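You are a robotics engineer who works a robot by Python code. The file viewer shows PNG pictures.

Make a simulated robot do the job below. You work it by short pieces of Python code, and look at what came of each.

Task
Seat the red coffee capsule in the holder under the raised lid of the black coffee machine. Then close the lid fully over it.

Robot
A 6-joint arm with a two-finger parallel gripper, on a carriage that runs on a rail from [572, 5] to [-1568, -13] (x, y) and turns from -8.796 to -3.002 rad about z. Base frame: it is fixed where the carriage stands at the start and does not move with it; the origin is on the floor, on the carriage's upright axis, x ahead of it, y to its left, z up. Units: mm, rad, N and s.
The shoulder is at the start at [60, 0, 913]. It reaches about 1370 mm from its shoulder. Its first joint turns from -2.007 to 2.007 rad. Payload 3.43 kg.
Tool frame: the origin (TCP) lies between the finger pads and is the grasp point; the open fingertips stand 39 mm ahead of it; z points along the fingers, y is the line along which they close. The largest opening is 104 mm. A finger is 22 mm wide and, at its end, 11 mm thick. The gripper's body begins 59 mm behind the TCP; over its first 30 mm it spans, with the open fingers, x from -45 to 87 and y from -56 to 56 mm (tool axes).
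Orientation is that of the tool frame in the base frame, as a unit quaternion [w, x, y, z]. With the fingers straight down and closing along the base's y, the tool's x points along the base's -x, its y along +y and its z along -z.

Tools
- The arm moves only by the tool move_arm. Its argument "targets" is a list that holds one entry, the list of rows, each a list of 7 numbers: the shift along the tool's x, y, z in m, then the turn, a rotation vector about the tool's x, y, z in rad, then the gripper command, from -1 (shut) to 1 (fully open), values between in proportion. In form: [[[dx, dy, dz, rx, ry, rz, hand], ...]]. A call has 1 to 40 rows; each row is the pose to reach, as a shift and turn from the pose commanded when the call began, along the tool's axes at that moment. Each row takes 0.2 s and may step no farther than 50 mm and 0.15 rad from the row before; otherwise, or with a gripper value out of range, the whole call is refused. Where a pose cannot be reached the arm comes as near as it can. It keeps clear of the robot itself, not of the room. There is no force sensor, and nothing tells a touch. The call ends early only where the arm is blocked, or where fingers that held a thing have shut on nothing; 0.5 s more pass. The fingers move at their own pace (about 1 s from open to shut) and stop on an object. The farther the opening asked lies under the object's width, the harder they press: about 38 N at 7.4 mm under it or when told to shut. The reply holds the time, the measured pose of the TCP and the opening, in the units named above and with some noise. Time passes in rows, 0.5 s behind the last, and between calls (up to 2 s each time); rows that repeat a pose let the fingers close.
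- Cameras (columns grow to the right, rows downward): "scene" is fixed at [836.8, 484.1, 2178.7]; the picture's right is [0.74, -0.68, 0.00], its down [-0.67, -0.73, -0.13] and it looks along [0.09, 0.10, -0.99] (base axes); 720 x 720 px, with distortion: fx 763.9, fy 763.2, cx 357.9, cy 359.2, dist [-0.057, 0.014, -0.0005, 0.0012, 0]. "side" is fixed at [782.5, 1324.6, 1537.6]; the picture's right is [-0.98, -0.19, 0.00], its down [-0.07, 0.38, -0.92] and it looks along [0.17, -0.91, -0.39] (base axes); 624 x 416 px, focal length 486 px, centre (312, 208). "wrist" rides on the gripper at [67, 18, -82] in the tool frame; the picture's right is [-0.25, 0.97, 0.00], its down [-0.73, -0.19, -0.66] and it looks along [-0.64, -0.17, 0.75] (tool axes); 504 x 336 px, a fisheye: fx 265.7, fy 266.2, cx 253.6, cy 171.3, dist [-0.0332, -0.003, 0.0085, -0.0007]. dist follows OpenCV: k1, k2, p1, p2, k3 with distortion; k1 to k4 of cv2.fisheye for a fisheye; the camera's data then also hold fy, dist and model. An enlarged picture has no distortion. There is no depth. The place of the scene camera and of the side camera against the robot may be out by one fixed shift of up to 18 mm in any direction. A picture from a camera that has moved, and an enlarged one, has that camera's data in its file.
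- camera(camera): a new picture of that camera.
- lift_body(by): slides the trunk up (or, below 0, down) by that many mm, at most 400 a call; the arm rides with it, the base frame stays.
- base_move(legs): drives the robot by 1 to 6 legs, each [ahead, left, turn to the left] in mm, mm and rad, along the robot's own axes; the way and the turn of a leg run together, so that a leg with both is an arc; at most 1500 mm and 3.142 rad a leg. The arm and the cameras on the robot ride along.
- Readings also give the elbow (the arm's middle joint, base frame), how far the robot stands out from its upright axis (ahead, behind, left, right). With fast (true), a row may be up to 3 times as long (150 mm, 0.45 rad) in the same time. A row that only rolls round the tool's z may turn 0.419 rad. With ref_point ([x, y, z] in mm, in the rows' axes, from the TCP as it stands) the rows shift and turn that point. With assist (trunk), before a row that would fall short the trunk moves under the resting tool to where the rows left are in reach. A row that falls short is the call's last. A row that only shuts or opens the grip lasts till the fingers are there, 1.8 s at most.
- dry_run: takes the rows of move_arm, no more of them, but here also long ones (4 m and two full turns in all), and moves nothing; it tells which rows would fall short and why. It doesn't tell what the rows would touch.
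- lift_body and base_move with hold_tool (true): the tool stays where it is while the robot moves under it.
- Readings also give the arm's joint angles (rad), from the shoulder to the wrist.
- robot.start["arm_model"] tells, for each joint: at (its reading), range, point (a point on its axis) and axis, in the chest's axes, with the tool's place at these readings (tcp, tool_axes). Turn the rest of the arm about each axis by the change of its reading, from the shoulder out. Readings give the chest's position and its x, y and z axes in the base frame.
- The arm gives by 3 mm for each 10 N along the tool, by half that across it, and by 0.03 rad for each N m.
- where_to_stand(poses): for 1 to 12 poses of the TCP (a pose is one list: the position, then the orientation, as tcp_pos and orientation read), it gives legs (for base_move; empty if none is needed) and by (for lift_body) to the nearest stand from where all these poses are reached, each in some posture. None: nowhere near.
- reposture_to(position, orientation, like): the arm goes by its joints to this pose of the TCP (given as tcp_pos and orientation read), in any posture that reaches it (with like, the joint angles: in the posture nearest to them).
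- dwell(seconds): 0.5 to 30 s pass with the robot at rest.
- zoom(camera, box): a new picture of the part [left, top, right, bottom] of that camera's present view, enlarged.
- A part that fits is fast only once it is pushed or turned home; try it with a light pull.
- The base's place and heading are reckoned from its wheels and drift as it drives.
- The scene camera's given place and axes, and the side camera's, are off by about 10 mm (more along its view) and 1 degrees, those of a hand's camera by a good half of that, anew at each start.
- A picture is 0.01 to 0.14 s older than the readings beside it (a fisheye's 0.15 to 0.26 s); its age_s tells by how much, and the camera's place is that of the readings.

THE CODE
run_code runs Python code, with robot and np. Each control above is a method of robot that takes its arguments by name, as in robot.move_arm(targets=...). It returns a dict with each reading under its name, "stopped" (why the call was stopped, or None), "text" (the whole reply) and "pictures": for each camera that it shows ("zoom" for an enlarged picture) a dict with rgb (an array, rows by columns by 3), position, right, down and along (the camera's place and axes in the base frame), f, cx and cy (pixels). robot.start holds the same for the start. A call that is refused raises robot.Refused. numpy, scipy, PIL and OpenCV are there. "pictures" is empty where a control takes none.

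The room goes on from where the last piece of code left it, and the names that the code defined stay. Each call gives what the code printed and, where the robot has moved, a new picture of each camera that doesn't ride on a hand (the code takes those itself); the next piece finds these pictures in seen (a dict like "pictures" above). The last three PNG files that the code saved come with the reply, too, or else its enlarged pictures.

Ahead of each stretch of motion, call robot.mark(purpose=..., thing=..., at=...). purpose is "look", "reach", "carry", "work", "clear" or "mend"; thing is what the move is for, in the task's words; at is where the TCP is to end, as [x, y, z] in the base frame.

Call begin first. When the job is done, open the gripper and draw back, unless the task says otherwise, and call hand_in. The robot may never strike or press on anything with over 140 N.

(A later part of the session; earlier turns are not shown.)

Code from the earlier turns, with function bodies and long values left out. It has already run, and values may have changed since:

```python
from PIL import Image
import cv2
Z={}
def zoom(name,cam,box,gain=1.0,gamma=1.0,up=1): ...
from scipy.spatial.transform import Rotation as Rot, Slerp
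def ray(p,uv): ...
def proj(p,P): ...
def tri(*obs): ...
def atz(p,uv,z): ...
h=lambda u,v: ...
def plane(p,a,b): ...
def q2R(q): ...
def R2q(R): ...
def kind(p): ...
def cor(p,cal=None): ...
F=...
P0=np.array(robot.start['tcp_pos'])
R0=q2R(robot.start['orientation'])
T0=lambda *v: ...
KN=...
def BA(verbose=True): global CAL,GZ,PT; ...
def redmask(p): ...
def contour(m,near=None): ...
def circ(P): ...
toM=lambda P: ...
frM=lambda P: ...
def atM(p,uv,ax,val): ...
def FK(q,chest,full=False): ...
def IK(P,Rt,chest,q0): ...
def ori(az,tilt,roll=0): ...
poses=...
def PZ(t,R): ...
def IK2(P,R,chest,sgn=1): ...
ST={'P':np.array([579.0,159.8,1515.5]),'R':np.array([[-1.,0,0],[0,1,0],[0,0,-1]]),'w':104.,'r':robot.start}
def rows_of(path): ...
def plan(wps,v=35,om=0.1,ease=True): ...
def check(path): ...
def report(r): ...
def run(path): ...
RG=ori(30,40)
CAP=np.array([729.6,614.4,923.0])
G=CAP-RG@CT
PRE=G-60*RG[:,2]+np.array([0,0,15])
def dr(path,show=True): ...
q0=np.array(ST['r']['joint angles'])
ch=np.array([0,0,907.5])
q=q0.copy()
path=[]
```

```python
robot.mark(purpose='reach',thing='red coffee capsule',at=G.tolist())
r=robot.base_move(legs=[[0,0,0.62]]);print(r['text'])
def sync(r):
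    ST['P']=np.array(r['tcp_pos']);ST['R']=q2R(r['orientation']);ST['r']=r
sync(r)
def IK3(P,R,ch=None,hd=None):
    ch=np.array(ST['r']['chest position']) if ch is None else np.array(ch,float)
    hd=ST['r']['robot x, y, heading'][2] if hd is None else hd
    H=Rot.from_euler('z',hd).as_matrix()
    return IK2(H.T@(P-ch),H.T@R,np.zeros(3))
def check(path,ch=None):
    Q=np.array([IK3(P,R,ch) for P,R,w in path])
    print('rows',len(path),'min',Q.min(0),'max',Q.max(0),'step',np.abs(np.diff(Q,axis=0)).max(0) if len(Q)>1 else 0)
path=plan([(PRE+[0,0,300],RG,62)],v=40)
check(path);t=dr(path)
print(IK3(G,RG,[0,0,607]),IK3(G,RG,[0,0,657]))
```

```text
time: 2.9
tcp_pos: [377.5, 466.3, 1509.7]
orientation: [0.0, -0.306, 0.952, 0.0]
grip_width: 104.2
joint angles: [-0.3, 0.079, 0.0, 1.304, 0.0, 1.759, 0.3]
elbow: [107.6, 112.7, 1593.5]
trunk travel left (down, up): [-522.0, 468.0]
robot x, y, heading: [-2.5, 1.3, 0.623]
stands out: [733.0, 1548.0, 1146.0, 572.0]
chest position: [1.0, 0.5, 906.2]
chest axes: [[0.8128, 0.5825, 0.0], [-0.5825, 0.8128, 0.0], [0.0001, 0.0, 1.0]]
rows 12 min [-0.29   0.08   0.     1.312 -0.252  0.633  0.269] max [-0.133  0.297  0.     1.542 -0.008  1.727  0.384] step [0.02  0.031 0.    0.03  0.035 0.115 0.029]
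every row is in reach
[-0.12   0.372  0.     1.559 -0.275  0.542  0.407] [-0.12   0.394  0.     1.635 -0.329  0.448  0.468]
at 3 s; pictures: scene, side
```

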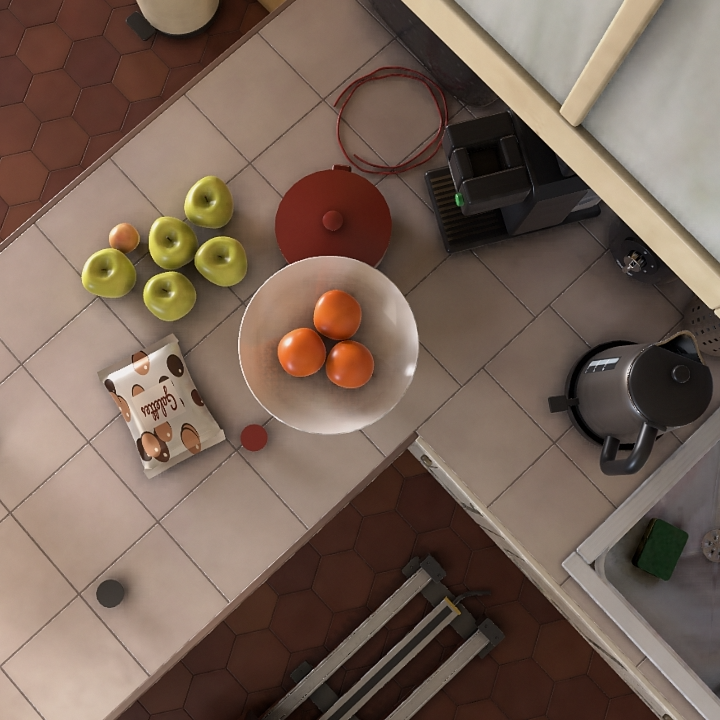

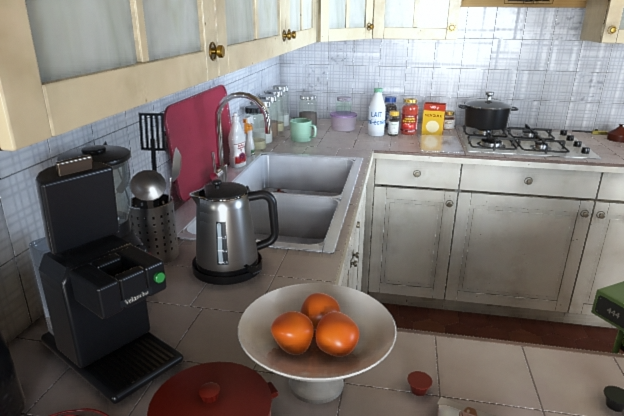

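```python
def wpic(name,up=2,gamma=1.0):
    r=robot.camera(camera='wrist');p=r['pictures']['wrist'];Z[name]=p
    im=((p['rgb']/255.)**gamma*255).astype(np.uint8)
    Image.fromarray(cv2.resize(im,None,fx=up,fy=up,interpolation=cv2.INTER_CUBIC)).save(name+'.png');return r
r=wpic('w1');print(r.keys())
path=plan([(PRE+[0,0,270],RG,62)],v=40)
r=run(path);POSE={'2':(np.array(r['tcp_pos']),q2R(r['orientation']),r['grip_width'])}
wpic('w2');
```

```text
dict_keys(['stopped', 'text', 'taken', 'pictures'])
stopped None t 5.7 tcp [680.7, 586.7, 1281.0] w 63.2 err [0.403 0.765 0.02 ] [ 0.    -0.001  0.003] q [-0.134, 0.309, 0.0, 1.593, -0.276, 0.572, 0.417] chest [0.9, 0.5, 906.2]
at 6 s; pictures: scene, side, w1.png, w2.png
```

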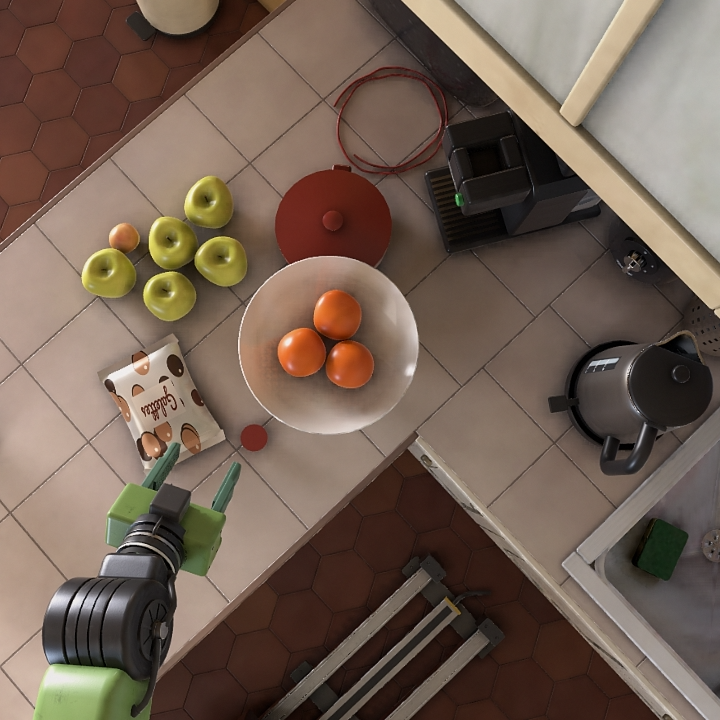

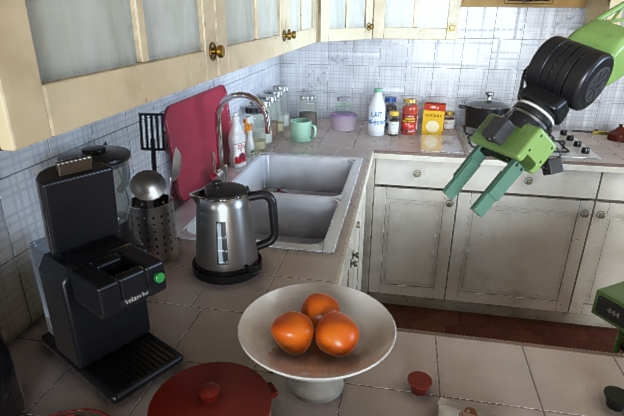

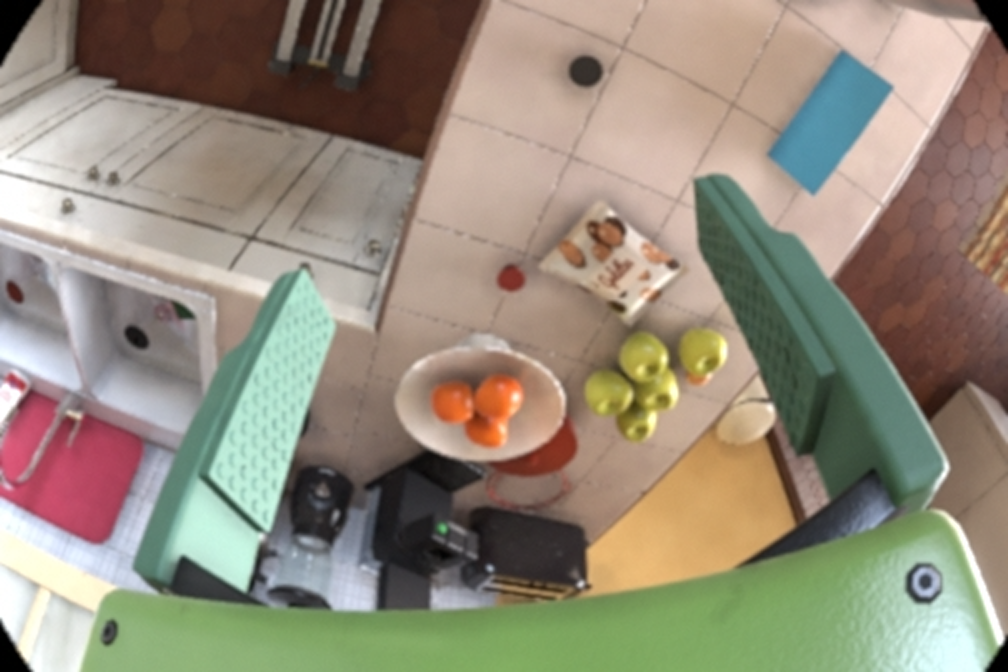

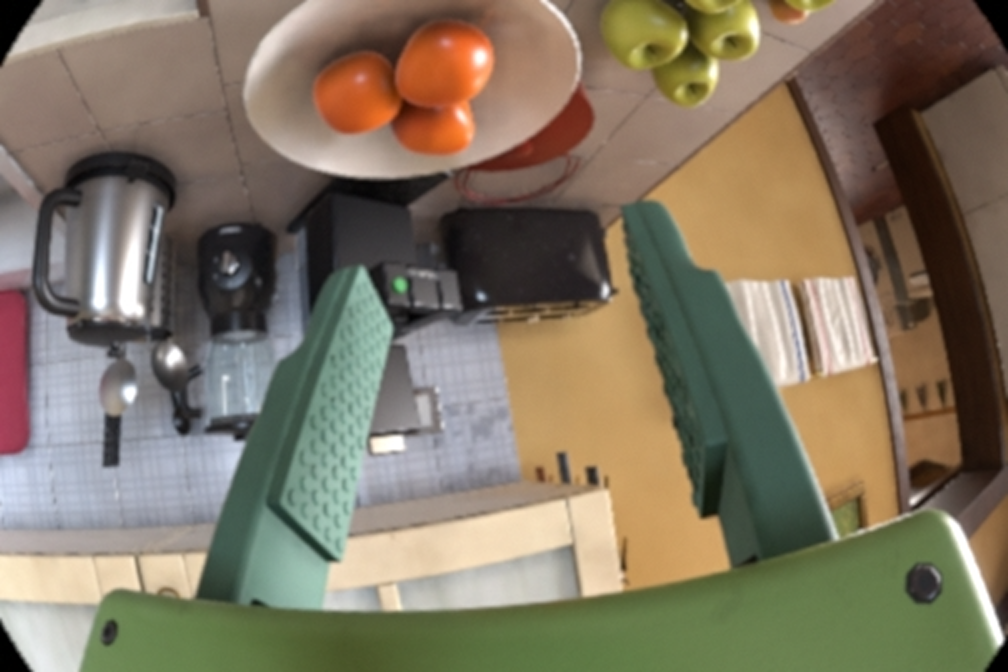

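```python
zoom('g2_side','side',[430,90,610,225],up=2)
zoom('g2_scene','scene',[135,425,255,545])
zoom('w2_m','wrist',[155,115,275,245],up=2,gamma=0.7);
```

```text
g2_side 1497.3 -328.9 363.6 (416, 624, 3)
g2_scene 4508.8 1328.3 -388.9 (720, 720, 3)
w2_m 954.4 404.6 216.4 (504, 504, 3)
at 6 s; pictures: g2_side.png, g2_scene.png, w2_m.png
```

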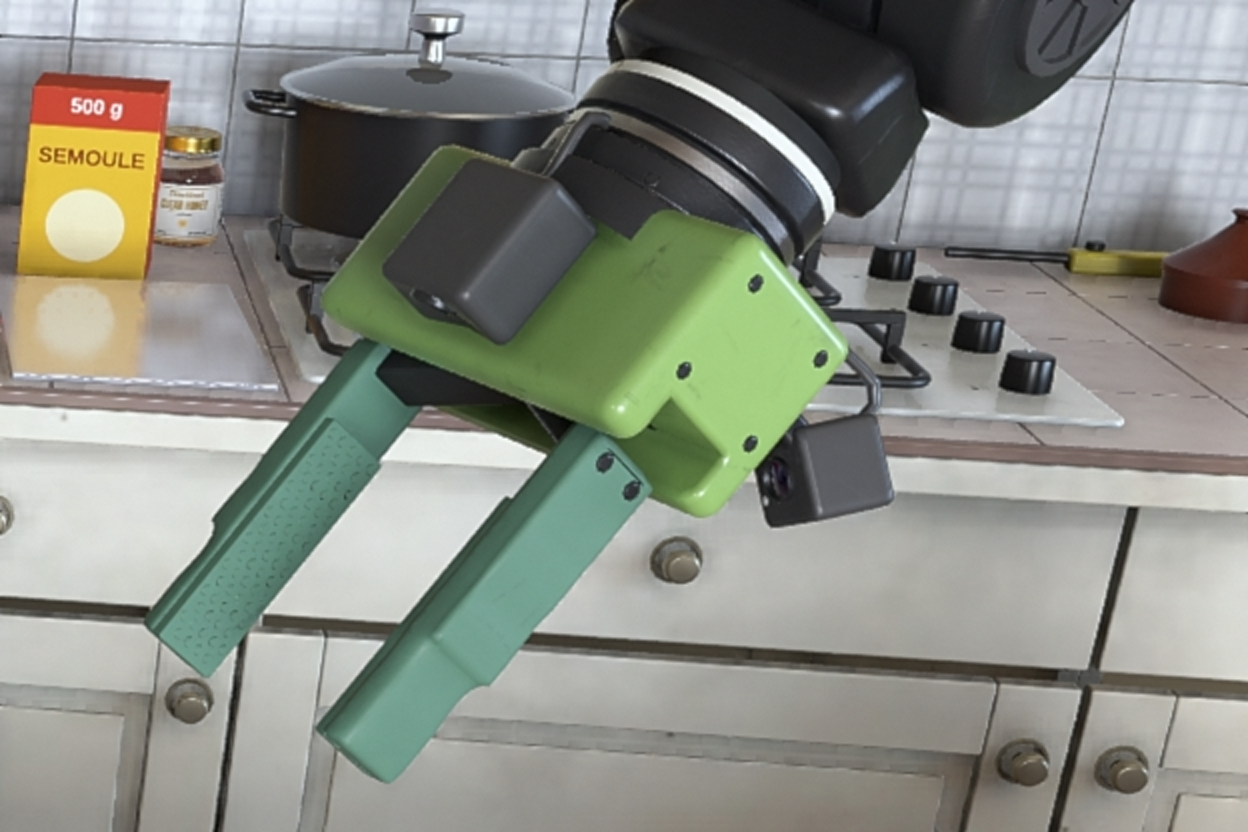

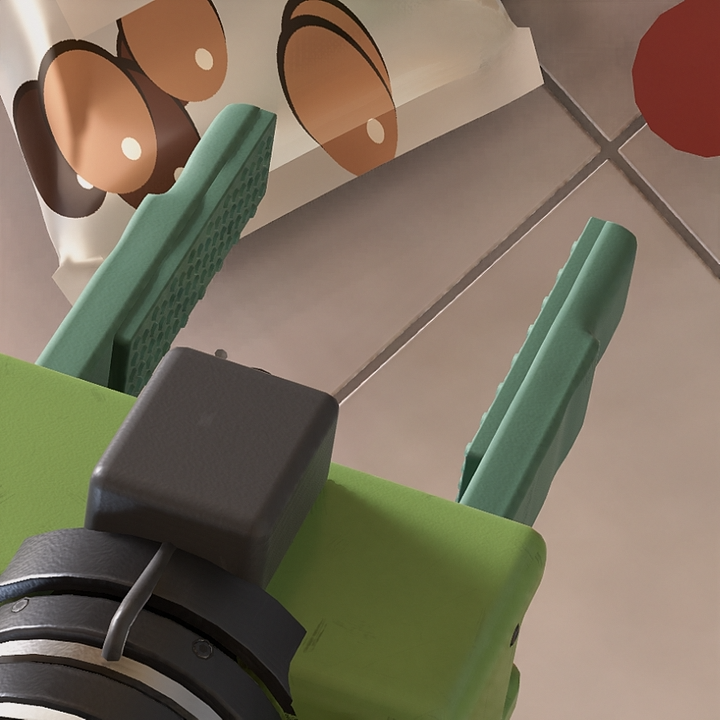

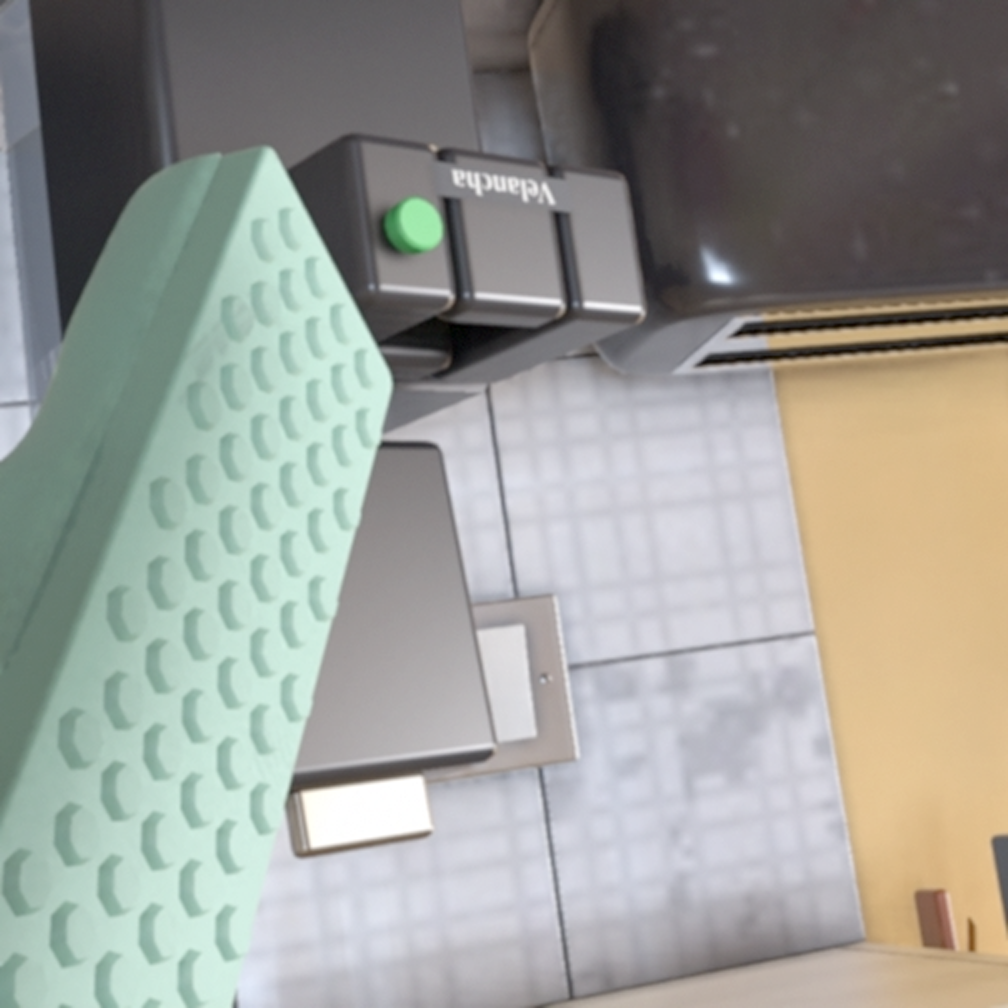

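```python
r=robot.lift_body(by=-270);print(r['text'])
ST['P']=ST['P']+[0,0,-270];report(r)
POSE['3']=(np.array(r['tcp_pos']),q2R(r['orientation']),r['grip_width'])
wpic('w3')
uv=proj(cor(Z['w3']),CAP)[0];print(uv)
zoom('w3_c','wrist',[int(uv[0]-75),max(0,int(uv[1]-75)),int(uv[0]+75),max(0,int(uv[1]-75))+150],up=2)
zoom('g3_side','side',[380,290,560,410],up=2);
```

```text
time: 9.6
tcp_pos: [679.7, 587.2, 1011.5]
orientation: [0.331, -0.242, 0.908, 0.089]
grip_width: 63.2
joint angles: [-0.134, 0.309, 0.0, 1.593, -0.278, 0.571, 0.417]
elbow: [231.8, 207.3, 1277.2]
trunk travel left (down, up): [-252.0, 738.0]
robot x, y, heading: [-2.5, 1.3, 0.623]
stands out: [927.0, 1547.0, 1146.0, 572.0]
chest position: [-0.4, 1.0, 637.3]
chest axes: [[0.8127, 0.5827, 0.0], [-0.5827, 0.8127, 0.0], [0.0, 0.0, 1.0]]
stopped None t 9.6 tcp [679.7, 587.2, 1011.5] w 63.2 err [-0.597  1.265  0.52 ] [ 0.    -0.001  0.003] q [-0.134, 0.309, 0.0, 1.593, -0.278, 0.571, 0.417] chest [-0.4, 1.0, 637.3]
[244.477  63.224]
w3_c 697.1 285.3 559.7 (504, 504, 3)
g3_side 1684.4 -235.7 -284.3 (416, 624, 3)
at 10 s; pictures: scene, side, w3.png, w3_c.png, g3_side.png
```

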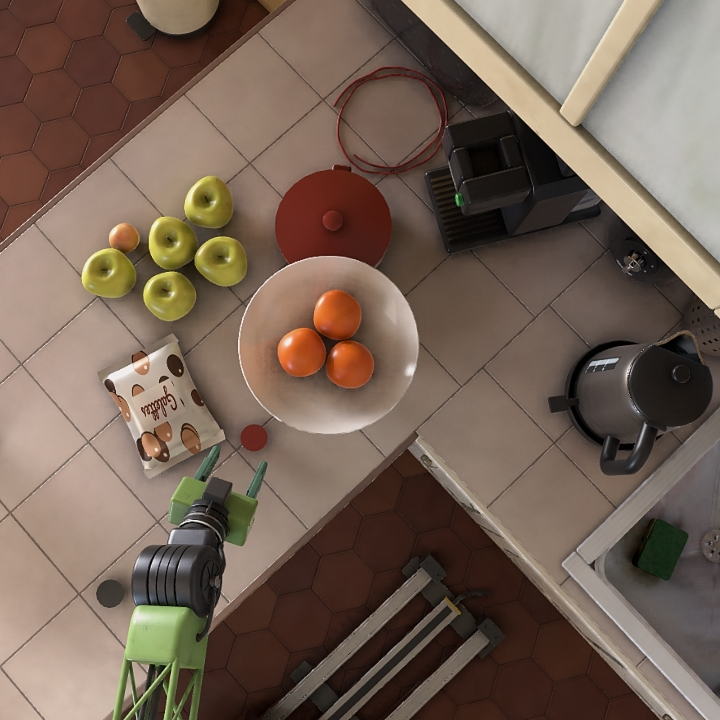

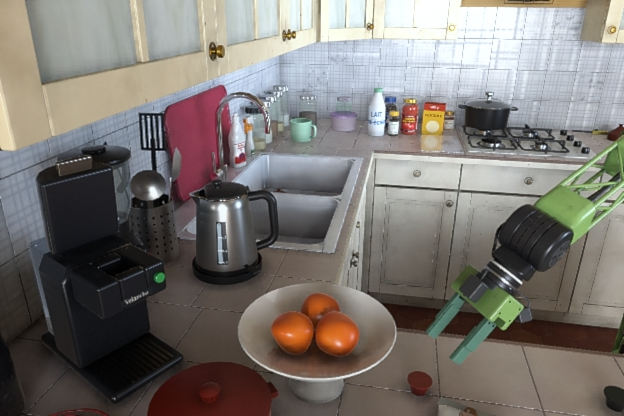

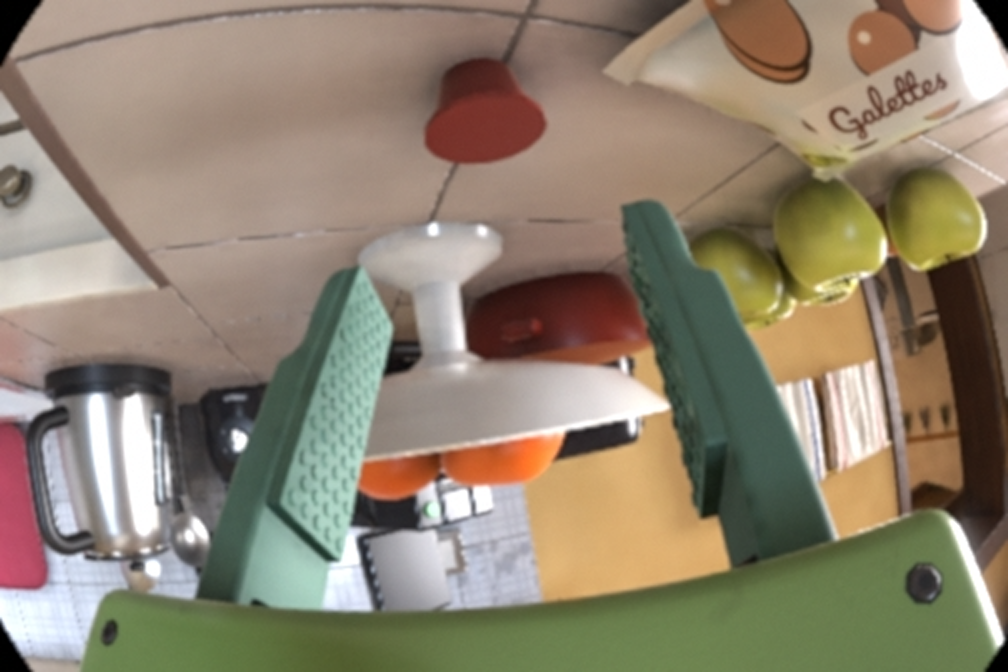

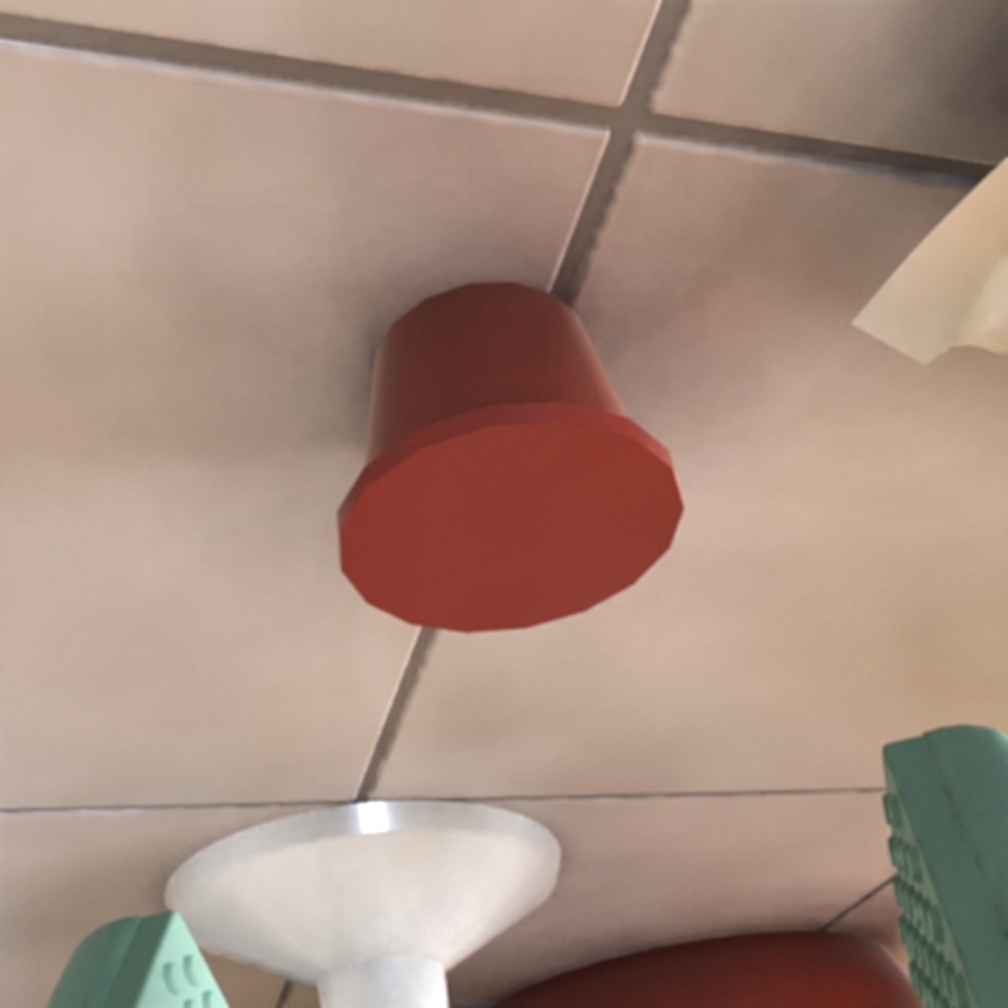

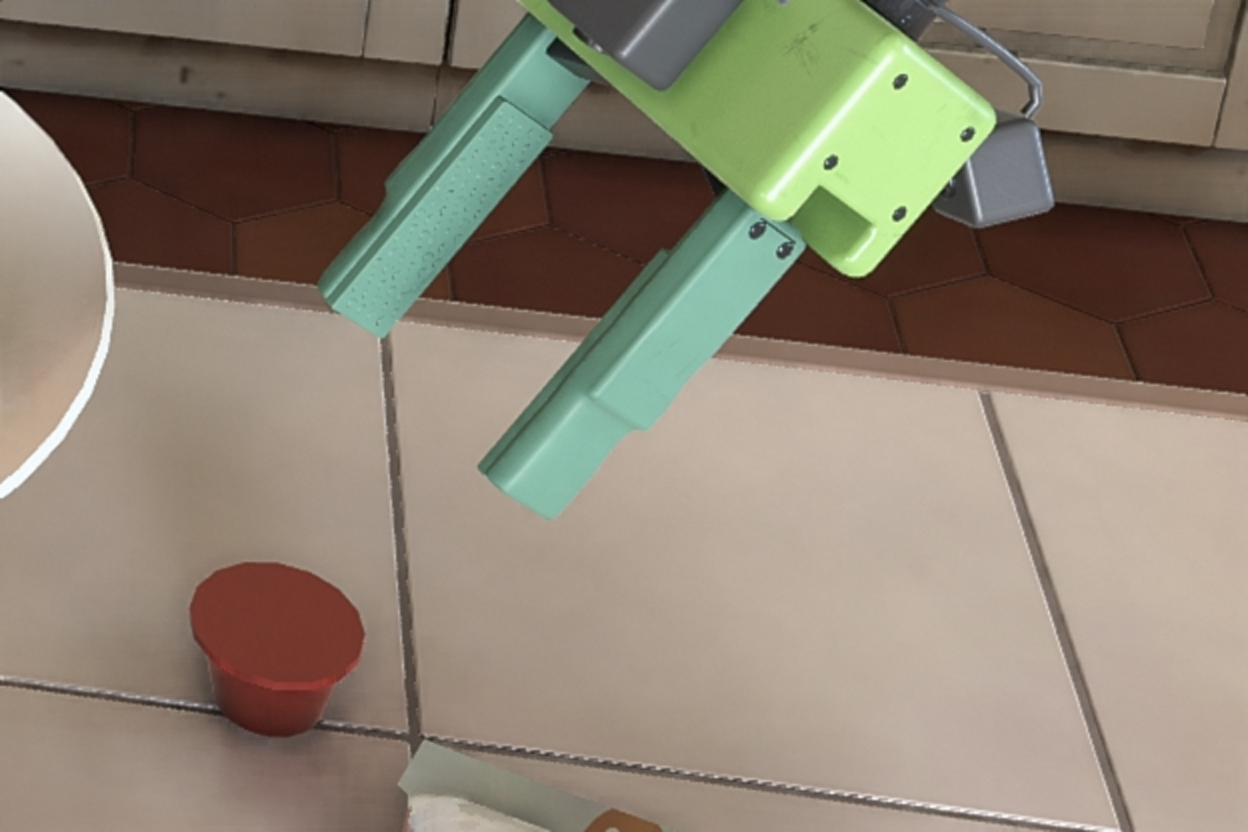

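```python
zoom('g3_scene','scene',[175,405,295,525])
def TP(k,*v): P,R,w=POSE[k];return P+R@np.array(v,float)
w=63.2/2
F['T1'][1].append((Z['w3_c'],h(630,121),2.5))
F['cap'][1].append((Z['w3_c'],h(512,532),2.5))
F['cap'][1].append((Z['w1'],h(511,279),.7))
F['T2'][1].append((Z['w1'],h(571,155),.7));F['T3'][1].append((Z['w1'],h(622,46),.7));F['T5'][1].append((Z['w1'],h(732,103),.7))
F['pk1']=(None,[(Z['cap_side'],(427,300),2),(Z['cap_scene'],(190,364),2),(Z['w3_c'],h(852,322),2.5)])
F['pk2']=(None,[(Z['cap_side'],(404,339),2),(Z['cap_scene'],(177,309),2),(Z['w3_c'],h(925,364),2.5)])
F['button'][1].append((Z['w2_m'],h(419,224),2))
F['hFL'][1].append((Z['w2_m'],h(638,314),2));F['hFR'][1].append((Z['w2_m'],h(377,291),2))
F['tabL']=(None,[(Z['lid_side'],h(308,187),2),(Z['w2_m'],h(429,830),2)])
F['tabR']=(None,[(Z['lid_side'],h(520,137),2),(Z['w2_m'],h(308,849),2)])
F['lidTL']=(None,[(Z['lid_side'],h(214,327),2),(Z['w2_m'],h(491,749),2)])
F['lidBL']=(None,[(Z['lid_side'],h(285,758),2),(Z['w2_m'],h(437,448),2)])
KN+=[(TP('2',11,-w,39),Z['g2_side'],h(210,679),2),(TP('2',-11,-w,39),Z['g2_side'],h(156,640),2),(TP('2',-11,w,39),Z['g2_side'],h(316,729),2),
     (TP('2',-11,w,39),Z['g2_scene'],(277,113),4),(TP('2',-11,-w,39),Z['g2_scene'],(591,217),4),
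     (TP('3',11,-w,39),Z['g3_side'],h(385,339),2),(TP('3',-11,-w,39),Z['g3_side'],h(329,307),2),(TP('3',-11,w,39),Z['g3_side'],h(478,467),2),
     (TP('2',11,-w,39),Z['w2_m'],h(271,145),3),(TP('2',-11,-w,39),Z['w2_m'],h(395,383),3),(TP('3',11,w,39),Z['w3_c'],h(883,745),2.5)]
BA()
```

```text
g3_scene 4533.4 1093.4 -272.0 (720, 720, 3)
T1 [696.5 623.  894.7] [[0.0, -1.1], [-1.0, -0.7], [-2.0, -0.8], [-0.0, 0.3]]
T2 [523.8 621.6 894.9] [[-0.3, 0.8], [0.1, -0.1], [-0.2, 2.1]]
T3 [353.2 619.9 894.9] [[0.8, 0.7], [0.3, -0.6], [0.1, 2.1]]
T4 [523.3 797.7 895. ] [[0.1, -0.0], [0.1, -0.1]]
T5 [353.1 794.1 894.9] [[2.3, -0.4], [0.3, -1.4], [-0.5, 1.6]]
T6 [521.6 972.3 895.1] [[-0.9, -0.1], [-0.7, 0.1]]
K1 [1089.5  280.4  895.2] [[-0.3, 0.9], [-0.3, 1.1], [0.1, 1.1]]
K2 [1243.4  451.6  895.4] [[0.4, 1.4], [-0.7, 1.7], [-0.0, 0.2]]
K3 [1212.1  452.9  895.3] [[0.6, 1.0], [-0.1, 1.4], [0.4, 0.5]]
cap [732.9 616.2 919. ] [[-0.1, -0.1], [-0.3, 0.5], [-0.1, 0.8], [-0.0, -0.4], [0.7, 2.6]]
dcap [399.9 585.7 919.2] [[0.6, 0.2], [0.2, -0.1], [0.1, 1.6]]
kknob [1233.2  268.8 1134.8] [[-0.1, 0.8], [-0.3, 1.1], [0.4, 1.0]]
sink [960.9 132.4 901. ] [[-0.7, 0.6], [-1.0, 0.1], [-0.3, 0.8]]
button [1188.1  656.7 1097.4] [[0.6, -0.2], [-0.2, -1.0], [-1.1, -0.6]]
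hFL [1246.1  742.5 1118.8] [[0.3, -0.6], [-0.5, -1.0], [-0.7, -0.7]]
hFR [1191.3  639.8 1119. ] [[0.6, 1.2], [-0.5, -1.3], [-1.6, 0.1]]
hBR [1269.2  596.8 1118.9] [[-0.4, -0.1], [-0.2, 0.4]]
hBL [1324.1  700.3 1118.7] [[0.3, -0.5], [-0.1, -0.5]]
pk1 [697.5 646.4 915.5] [[-0.2, -0.4], [-0.0, -0.2], [0.2, -0.3]]
pk2 [704.4 660.6 913.6] [[-0.2, -0.7], [-0.6, -0.6], [-0.3, -0.7]]
tabL [1344.7  656.2 1290.9] [[0.0, -0.6], [0.1, -0.9]]
tabR [1317.   608.2 1291.5] [[-0.0, 0.0], [-0.0, 0.0]]
lidTL [1354.6  686.2 1263.2] [[-0.0, -0.8], [0.2, -1.2]]
lidBL [1364.2  682.7 1138.8] [[-0.0, -0.1], [0.0, -0.1]]
known [ 579.1  216.5 1476.3] [ 1.  -1.2]
known [ 589.9  107.  1476.3] [ 1.2 -1.1]
known [ 567.9  107.  1476.3] [-1.4  2.9]
known [ 589.9  107.  1476.3] [-1.  5.]
known [ 568.1  211.  1476.3] [-0.2  3.7]
known [ 590.1  211.  1476.3] [0.2 5. ]
known [ 710.9  567.7 1244. ] [-0.2  1.8]
known [ 725.5  576.  1258.2] [1.  0.6]
known [ 694.   630.8 1258.3] [-1.6  0.6]
known [ 694.   630.8 1258.3] [2.1 0.6]
known [ 725.5  576.  1258.2] [-0.5 -0.6]
known [709.9 568.2 974.5] [-0.2  0.5]
known [724.5 576.5 988.7] [1.2 0.5]
known [693.  631.3 988.8] [-1.1 -1.1]
known [ 710.9  567.7 1244. ] [ 2.4 -2.5]
known [ 725.5  576.  1258.2] [ 2.4 -2.1]
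known [678.4 623.  974.6] [-2.6 -2.4]
[[ -1.055   3.9    26.323  -0.006   0.002  -0.004]
 [-18.034   5.373   6.669   0.007   0.005  -0.009]
 [  1.953  -8.274   5.208  -0.001   0.004   0.003]] {'c': np.float64(895.0362968245275), 'h': np.float64(1118.846940402314), 'k': np.float64(919.0903250082584)} cost 110.69801714334052
{'cap': [0.6, 0.5, 0.6], 'button': [1.1, 0.9, 1.0]}
at 10 s; pictures: g3_scene.png
```

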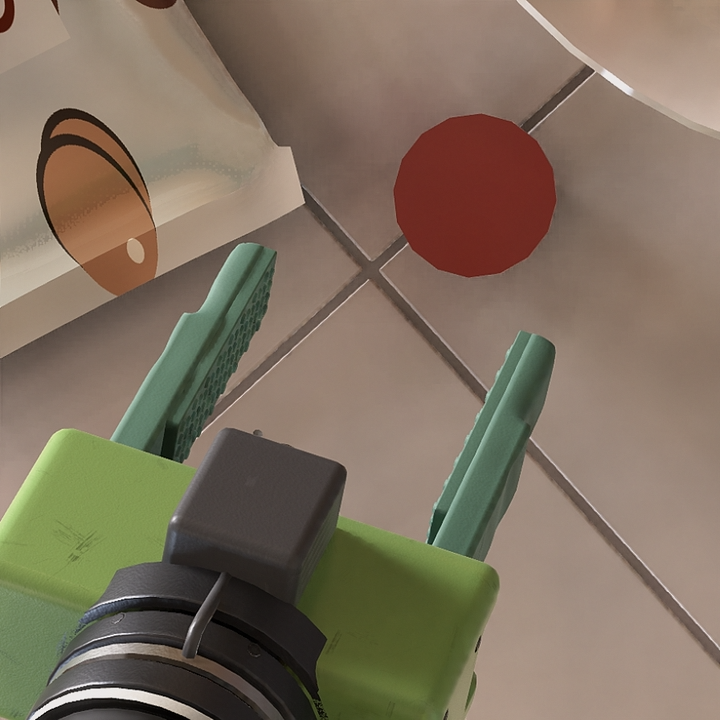

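```python
KN0=KN[:6]
def kn63(tz):
    w=31.6
    return [(TP('2',11,-w,tz),Z['g2_side'],h(210,679),2),(TP('2',-11,-w,tz),Z['g2_side'],h(156,640),2),(TP('2',-11,w,tz),Z['g2_side'],h(316,729),2),
     (TP('2',-11,w,tz),Z['g2_scene'],(277,113),4),(TP('2',-11,-w,tz),Z['g2_scene'],(591,217),4),
     (TP('3',-11,w,tz),Z['g3_scene'],(278,250),3),(TP('3',-11,-w,tz),Z['g3_scene'],(520,330),3),
     (TP('3',11,-w,tz),Z['g3_side'],h(385,339),2),(TP('3',-11,-w,tz),Z['g3_side'],h(329,307),2),(TP('3',-11,w,tz),Z['g3_side'],h(478,467),2),
     (TP('2',11,-w,tz),Z['w2_m'],h(271,145),3),(TP('2',-11,-w,tz),Z['w2_m'],h(395,383),3),(TP('3',11,w,tz),Z['w3_c'],h(883,745),2.5)]
for tz in (43,45,47,49):
    KN=KN0+kn63(tz);print(tz);BA(False);print(PT['cap'])
```

```text
43
[[  0.876   1.853  26.578  -0.006   0.001  -0.002]
 [-23.718  10.025   4.239   0.01    0.008  -0.009]
 [  1.976 -10.326   6.733  -0.002   0.004   0.006]] {'c': np.float64(892.1158555571492), 'h': np.float64(1116.043454794054), 'k': np.float64(916.017178320844)} cost 185.8862212045679
{'cap': [0.5, 0.5, 0.6], 'button': [1.1, 0.9, 1.0]}
[735.093 617.662 915.934]
45
[[  1.916   0.878  26.514  -0.006   0.001  -0.002]
 [-26.536  12.293   2.927   0.011   0.01   -0.008]
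 [  1.995 -11.33    7.427  -0.003   0.004   0.008]] {'c': np.float64(890.6163035950241), 'h': np.float64(1114.6437698399454), 'k': np.float64(914.4535486392774)} cost 231.8982248584757
{'cap': [0.5, 0.5, 0.6], 'button': [1.1, 0.9, 1.0]}
[736.215 618.41  914.372]
47
[[  2.988  -0.091  26.41   -0.005   0.001  -0.001]
 [-29.358  14.538   1.602   0.012   0.011  -0.008]
 [  2.021 -12.318   8.083  -0.003   0.004   0.009]] {'c': np.float64(889.108994452853), 'h': np.float64(1113.2429700728424), 'k': np.float64(912.8867070753424)} cost 284.15933037466607
{'cap': [0.5, 0.5, 0.6], 'button': [1.1, 0.9, 1.0]}
[737.337 619.161 912.806]
49
[[  4.093  -1.055  26.265  -0.005   0.      0.   ]
 [-32.183  16.76    0.263   0.014   0.013  -0.008]
 [  2.053 -13.29    8.702  -0.004   0.003   0.01 ]] {'c': np.float64(887.593813526017), 'h': np.float64(1111.841050276455), 'k': np.float64(911.3165091742595)} cost 342.71011969160367
{'cap': [0.5, 0.5, 0.6], 'button': [1.1, 0.9, 1.0]}
[738.459 619.914 911.237]
at 10 s; pictures: none, as the robot has not moved
```

```python
for tz in (27,29,31,33):
    KN=KN0+kn63(tz);print(tz);BA(False);print(PT['cap'])
```

```text
27
[[-6.377  9.837 25.736 -0.007  0.003 -0.009]
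 [-1.294 -8.898 14.309 -0.001 -0.004 -0.01 ]
 [ 2.033 -1.783 -0.023  0.002  0.004 -0.006]] {'c': np.float64(903.8533819064444), 'h': np.float64(1127.2049776977708), 'k': np.float64(928.4290129257283)} cost 34.76352385253163
{'cap': [0.5, 0.5, 0.6], 'button': [1.0, 0.9, 1.0]}
[726.128 611.754 928.323]
29
[[-5.567  8.821 25.961 -0.007  0.003 -0.008]
 [-4.086 -6.462 13.085  0.001 -0.002 -0.009]
 [ 2.007 -2.897  0.928  0.002  0.004 -0.004]] {'c': np.float64(902.4093359295263), 'h': np.float64(1125.8128478046433), 'k': np.float64(926.8854294526291)} cost 33.34344641307664
{'cap': [0.5, 0.5, 0.6], 'button': [1.0, 0.9, 1.0]}
[727.248 612.485 926.784]
31
[[-4.731  7.811 26.155 -0.006  0.003 -0.007]
 [-6.88  -4.045 11.852  0.002 -0.001 -0.009]
 [ 1.986 -3.999  1.851  0.001  0.004 -0.003]] {'c': np.float64(900.9591626078317), 'h': np.float64(1124.4199481768958), 'k': np.float64(925.3399301816095)} cost 37.536422603311856
{'cap': [0.5, 0.5, 0.6], 'button': [1.0, 0.9, 1.0]}
[728.368 613.217 925.242]
33
[[-3.868  6.805 26.315 -0.006  0.002 -0.006]
 [-9.678 -1.647 10.61   0.003  0.001 -0.009]
 [ 1.97  -5.088  2.745  0.001  0.004 -0.001]] {'c': np.float64(899.5026035882493), 'h': np.float64(1123.0262269781165), 'k': np.float64(923.7923433075198)} cost 47.44379922521885
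{'cap': [0.5, 0.5, 0.6], 'button': [1.0, 0.9, 1.0]}
[729.488 613.953 923.697]
at 10 s; pictures: none, as the robot has not moved
```

```python
KN=KN0+kn63(28.5);BA(True)
def intool(p,uv,P,R,ax,val):
    o,d=ray(cor(p),uv);o=R.T@(o-P);d=R.T@d;return o+d*(val-o[ax])/d[ax]
print([intool(Z['w0_f'],uv,P0,R0,0,x) for uv,x in((h(273,371),11),(h(302,411),-11),(h(579,296),11),(h(578,352),-11),(h(171,539),11),(h(688,455),11))])
P,R,_=POSE['3']
print([intool(Z['w3'],uv,P,R,0,x) for uv,x in((h(361,265),11),(h(394,325),-11),(h(622,205),11),(h(278,506),11),(h(708,446),11))])
for a,b in((h(776,210),(62,432)),(h(478,467),(278,250)),(h(329,307),(520,330))):
    X,e=tri((cor(Z['g3_side']),a),(cor(Z['g3_scene']),b));print(R.T@(X-P),e)
```

```text
T1 [690.9 618.7 902.8] [[-0.2, -0.7], [-0.5, -0.7], [-1.9, -1.0], [0.1, -0.2]]
T2 [519.7 617.2 902.7] [[-0.2, 0.2], [0.2, 0.0], [-0.4, 0.5]]
T3 [349.7 615.  902.7] [[0.4, 0.4], [0.4, -0.1], [0.2, 0.6]]
T4 [518.  791.9 902.8] [[0.0, -0.0], [0.0, -0.0]]
T5 [348.7 788.1 902.7] [[1.6, -0.6], [0.2, -0.9], [-0.4, 0.2]]
T6 [515.5 965.1 902.8] [[-1.2, 0.0], [-0.7, 0.4]]
K1 [1083.2  280.5  902.6] [[-0.2, 0.1], [0.1, -0.5], [0.3, 0.3]]
K2 [1235.1  451.2  903. ] [[0.3, 0.9], [-0.4, 0.9], [0.2, 0.2]]
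K3 [1204.   452.4  902.8] [[0.5, 0.5], [0.1, 0.6], [0.7, 0.4]]
cap [727.  612.3 927.2] [[-0.1, 0.2], [-0.2, 0.5], [0.1, 0.4], [-0.1, 0.3], [0.3, 0.9]]
dcap [396.4 580.7 927.4] [[0.6, 0.3], [0.2, 0.0], [0.4, 1.8]]
kknob [1225.7  269.9 1141.2] [[-0.1, 0.6], [-0.3, 0.6], [0.2, 0.6]]
sink [956.4 131.7 905.5] [[-0.5, 0.2], [-0.6, -0.2], [-0.6, 0.2]]
button [1178.5  654.1 1104.9] [[0.5, -0.2], [0.1, -0.6], [-0.2, -0.5]]
hFL [1235.7  739.1 1126.1] [[0.3, -0.3], [-0.0, -0.5], [0.0, -0.1]]
hFR [1181.7  637.3 1126.3] [[0.5, 1.1], [-0.2, -0.9], [-1.1, 0.1]]
hBR [1259.1  595.4 1126.2] [[-0.5, -0.2], [-0.2, 0.4]]
hBL [1313.2  698.2 1126.1] [[0.2, -0.2], [-0.0, -0.4]]
pk1 [691.7 641.8 923.6] [[-0.3, -0.0], [0.4, 0.4], [0.7, -0.0]]
pk2 [698.4 655.9 921.7] [[-0.4, -0.3], [-0.1, 0.1], [0.3, -0.3]]
tabL [1333.   654.2 1297. ] [[0.0, -0.2], [0.0, -0.3]]
tabR [1305.5  606.8 1297.5] [[-0.0, 0.2], [-0.0, 0.3]]
lidTL [1343.2  683.6 1269.4] [[-0.0, -0.3], [0.1, -0.5]]
lidBL [1354.1  679.6 1145.3] [[0.0, 0.0], [-0.0, 0.0]]
known [ 579.1  216.5 1476.3] [-0.4  0.1]
known [ 589.9  107.  1476.3] [ 0.5 -0.8]
known [ 567.9  107.  1476.3] [ 0.5 -1.8]
known [ 589.9  107.  1476.3] [0.2 0.3]
known [ 568.1  211.  1476.3] [-1.9 -0. ]
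known [ 590.1  211.  1476.3] [-1.4  1.1]
known [ 705.   564.3 1252.1] [0.4 0.4]
known [ 719.6  572.7 1266.2] [ 1.4 -0.9]
known [ 688.2  627.5 1266.3] [-1.1 -0.2]
known [ 688.2  627.5 1266.3] [1.4 0.3]
known [ 719.6  572.7 1266.2] [-0.5 -0.3]
known [687.2 628.  996.8] [0.3 0. ]
known [718.6 573.2 996.7] [-1.6 -0.6]
known [704.  564.8 982.6] [0.3 0.6]
known [718.6 573.2 996.7] [1.5 0.6]
known [687.2 628.  996.8] [-1.  -0.2]
known [ 705.   564.3 1252.1] [ 0.4 -0.5]
known [ 719.6  572.7 1266.2] [0.8 1. ]
known [672.6 619.6 982.7] [-0.4 -0.3]
[[-5.771  9.075 25.908 -0.007  0.003 -0.008]
 [-3.387 -7.069 13.391  0.    -0.003 -0.009]
 [ 2.013 -2.62   0.693  0.002  0.004 -0.004]] {'c': np.float64(902.770912017628), 'h': np.float64(1126.1609473685494), 'k': np.float64(927.2714985197135)} cost 33.1762829040763
{'cap': [0.5, 0.5, 0.6], 'button': [1.0, 0.9, 1.0]}
[array([ 11.   , -51.27 ,  35.134]), array([-11.   , -52.463,  39.677]), array([11.   , 53.498, 38.122]), array([-11.   ,  53.885,  40.518]), array([ 11.   , -53.273, -31.553]), array([ 11.   ,  52.521, -31.249])]
[array([ 11.   , -32.345,  28.389]), array([-11.   , -32.635,  31.267]), array([11.   , 31.869, 28.626]), array([ 11.   , -32.381, -39.94 ]), array([ 11.   ,  31.673, -39.765])]
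[-19.643  53.916 -65.216] [1.6, 1.6]
[-10.749  32.016  28.218] [0.4, 0.4]
[-11.099 -33.07   28.826] [0.4, 0.4]
at 10 s; pictures: none, as the robot has not moved
```

```python
tipz=lambda w:39-0.46*(52-w/2)
CAP=np.array([727.1,612.4,926.0]);CT=np.array([3.8,0,tipz(43)-6.3])
G=CAP-RG@CT-np.array([-.2,1.0,.3])
robot.mark(purpose='reach',thing='red coffee capsule',at=G.tolist())
path=plan([(G,RG,62)],v=22);check(path)
r=run(path);POSE['4']=(np.array(r['tcp_pos']),q2R(r['orientation']),r['grip_width'])
zoom('w4_c','wrist',[160,50,340,230],up=2)
zoom('g4_side','side',[365,335,485,415],up=1)
zoom('g4_scene','scene',[194,378,314,498]);
```

```text
rows 6 min [-0.129  0.314  0.     1.596 -0.305  0.473  0.412] max [-0.115  0.395  0.     1.606 -0.276  0.563  0.439] step [0.004 0.022 0.    0.003 0.008 0.025 0.007]
stopped None t 11.1 tcp [719.5, 608.5, 941.4] w 63.2 err [ 0.072  1.645 -1.045] [-0.002 -0.002  0.003] q [-0.119, 0.398, 0.0, 1.606, -0.309, 0.471, 0.447] chest [-0.4, 1.0, 637.3]
w4_c 653.2 262.9 345.1 (504, 504, 3)
g4_side 2526.7 -275.6 -660.4 (416, 624, 3)
g4_scene 4548.9 981.6 -112.0 (720, 720, 3)
at 11 s; pictures: scene, side, w4_c.png, g4_side.png, g4_scene.png
```

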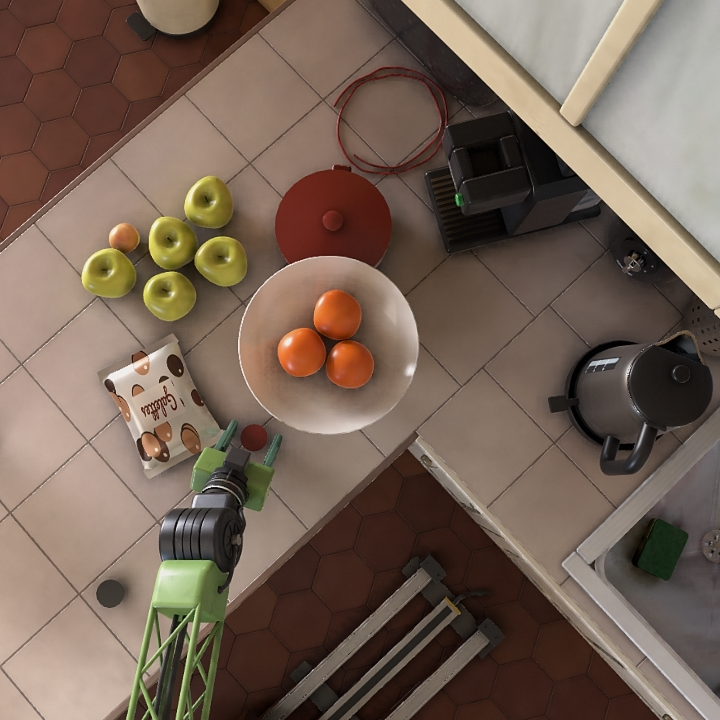

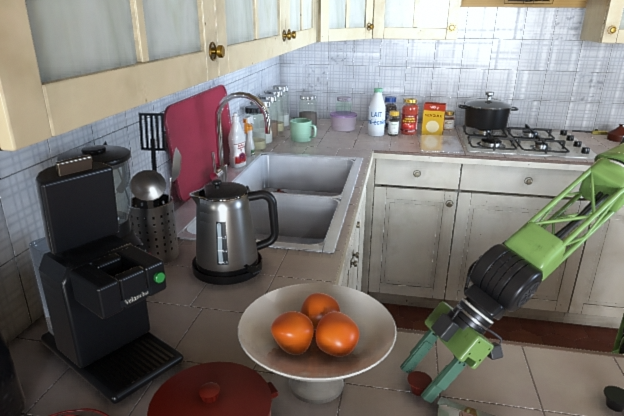

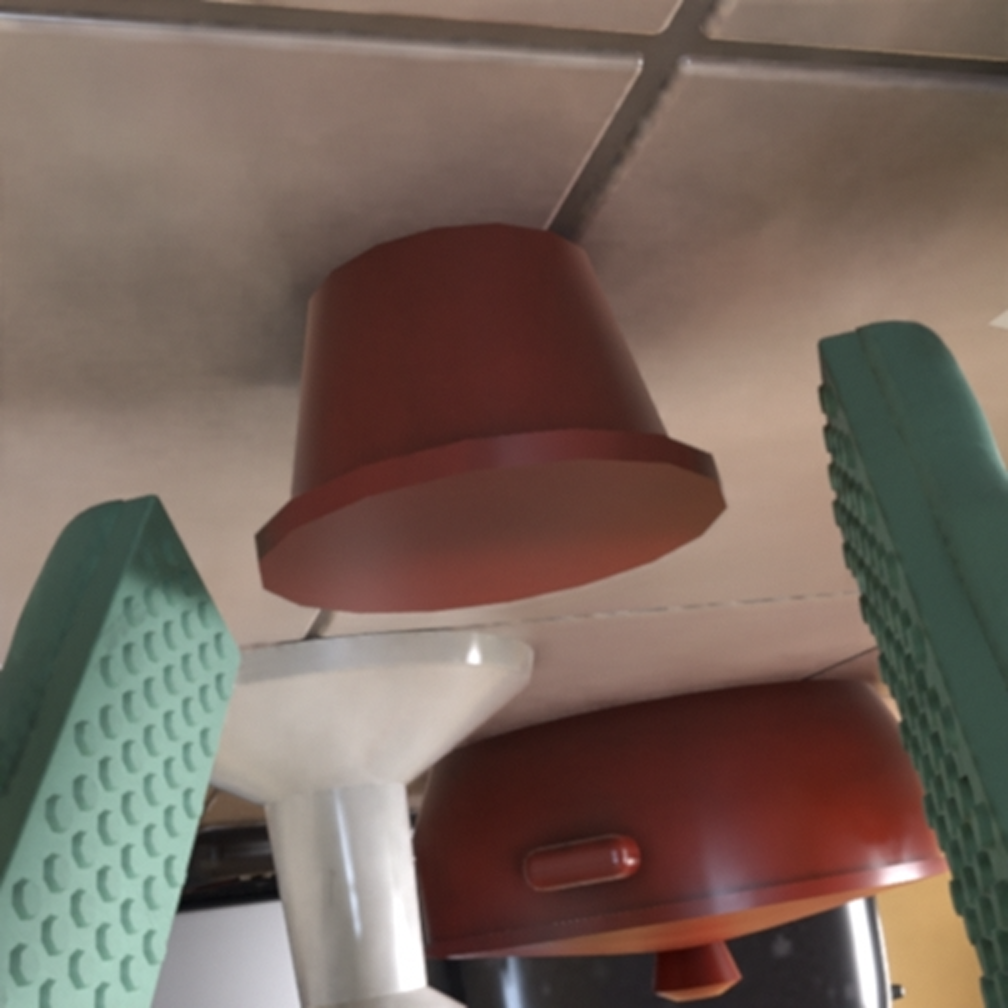

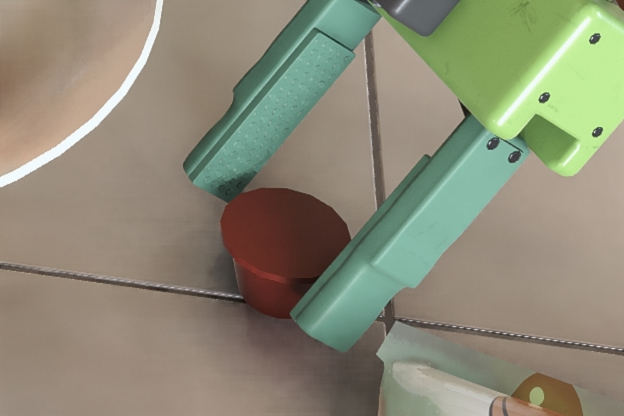

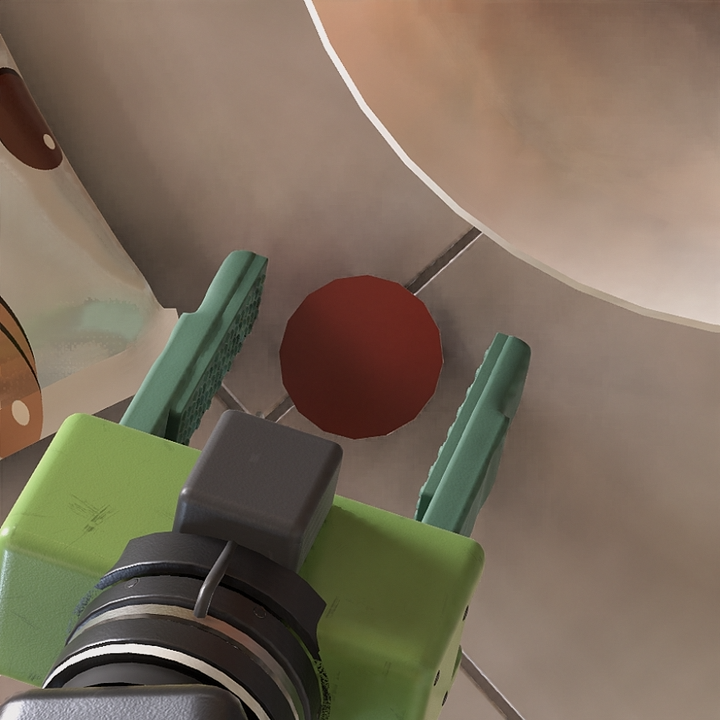

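```python
P,R,_=POSE['4']
X,e=tri((cor(Z['w4_c']),h(492,545)),(cor(Z['g4_scene']),(361,357)),(cor(Z['cap_side']),(300,199)));print(X,e,R.T@(X-P))
Y,e=tri((cor(Z['w4_c']),h(157,494)),(cor(Z['g4_side']),(232,203)));print(Y,e,R.T@(Y-P))
r=run([(ST['P'],ST['R'],39.0)]);POSE['5']=(np.array(r['tcp_pos']),q2R(r['orientation']),r['grip_width'])
zoom('w5_c','wrist',[160,50,340,230],up=2)
zoom('g5_side','side',[365,335,485,415],up=1)
zoom('g5_scene','scene',[194,378,314,498]);
```

```text
[726.789 611.768 925.402] [1.0, 0.9, 1.2] [ 4.226 -0.854 17.354]
[743.843 584.304 912.262] [0.5, 0.5] [ 11.793 -33.206  28.023]
stopped None t 12.2 tcp [719.4, 608.5, 941.7] w 43.6 err [-0.028  1.645 -0.745] [-0.002 -0.002  0.003] q [-0.119, 0.396, 0.0, 1.604, -0.307, 0.471, 0.447] chest [-0.4, 1.0, 637.3]
w5_c 653.2 262.9 345.1 (504, 504, 3)
g5_side 2526.7 -275.6 -660.4 (416, 624, 3)
g5_scene 4548.9 981.6 -112.0 (720, 720, 3)
at 12 s; pictures: scene, side, w5_c.png, g5_side.png, g5_scene.png
```

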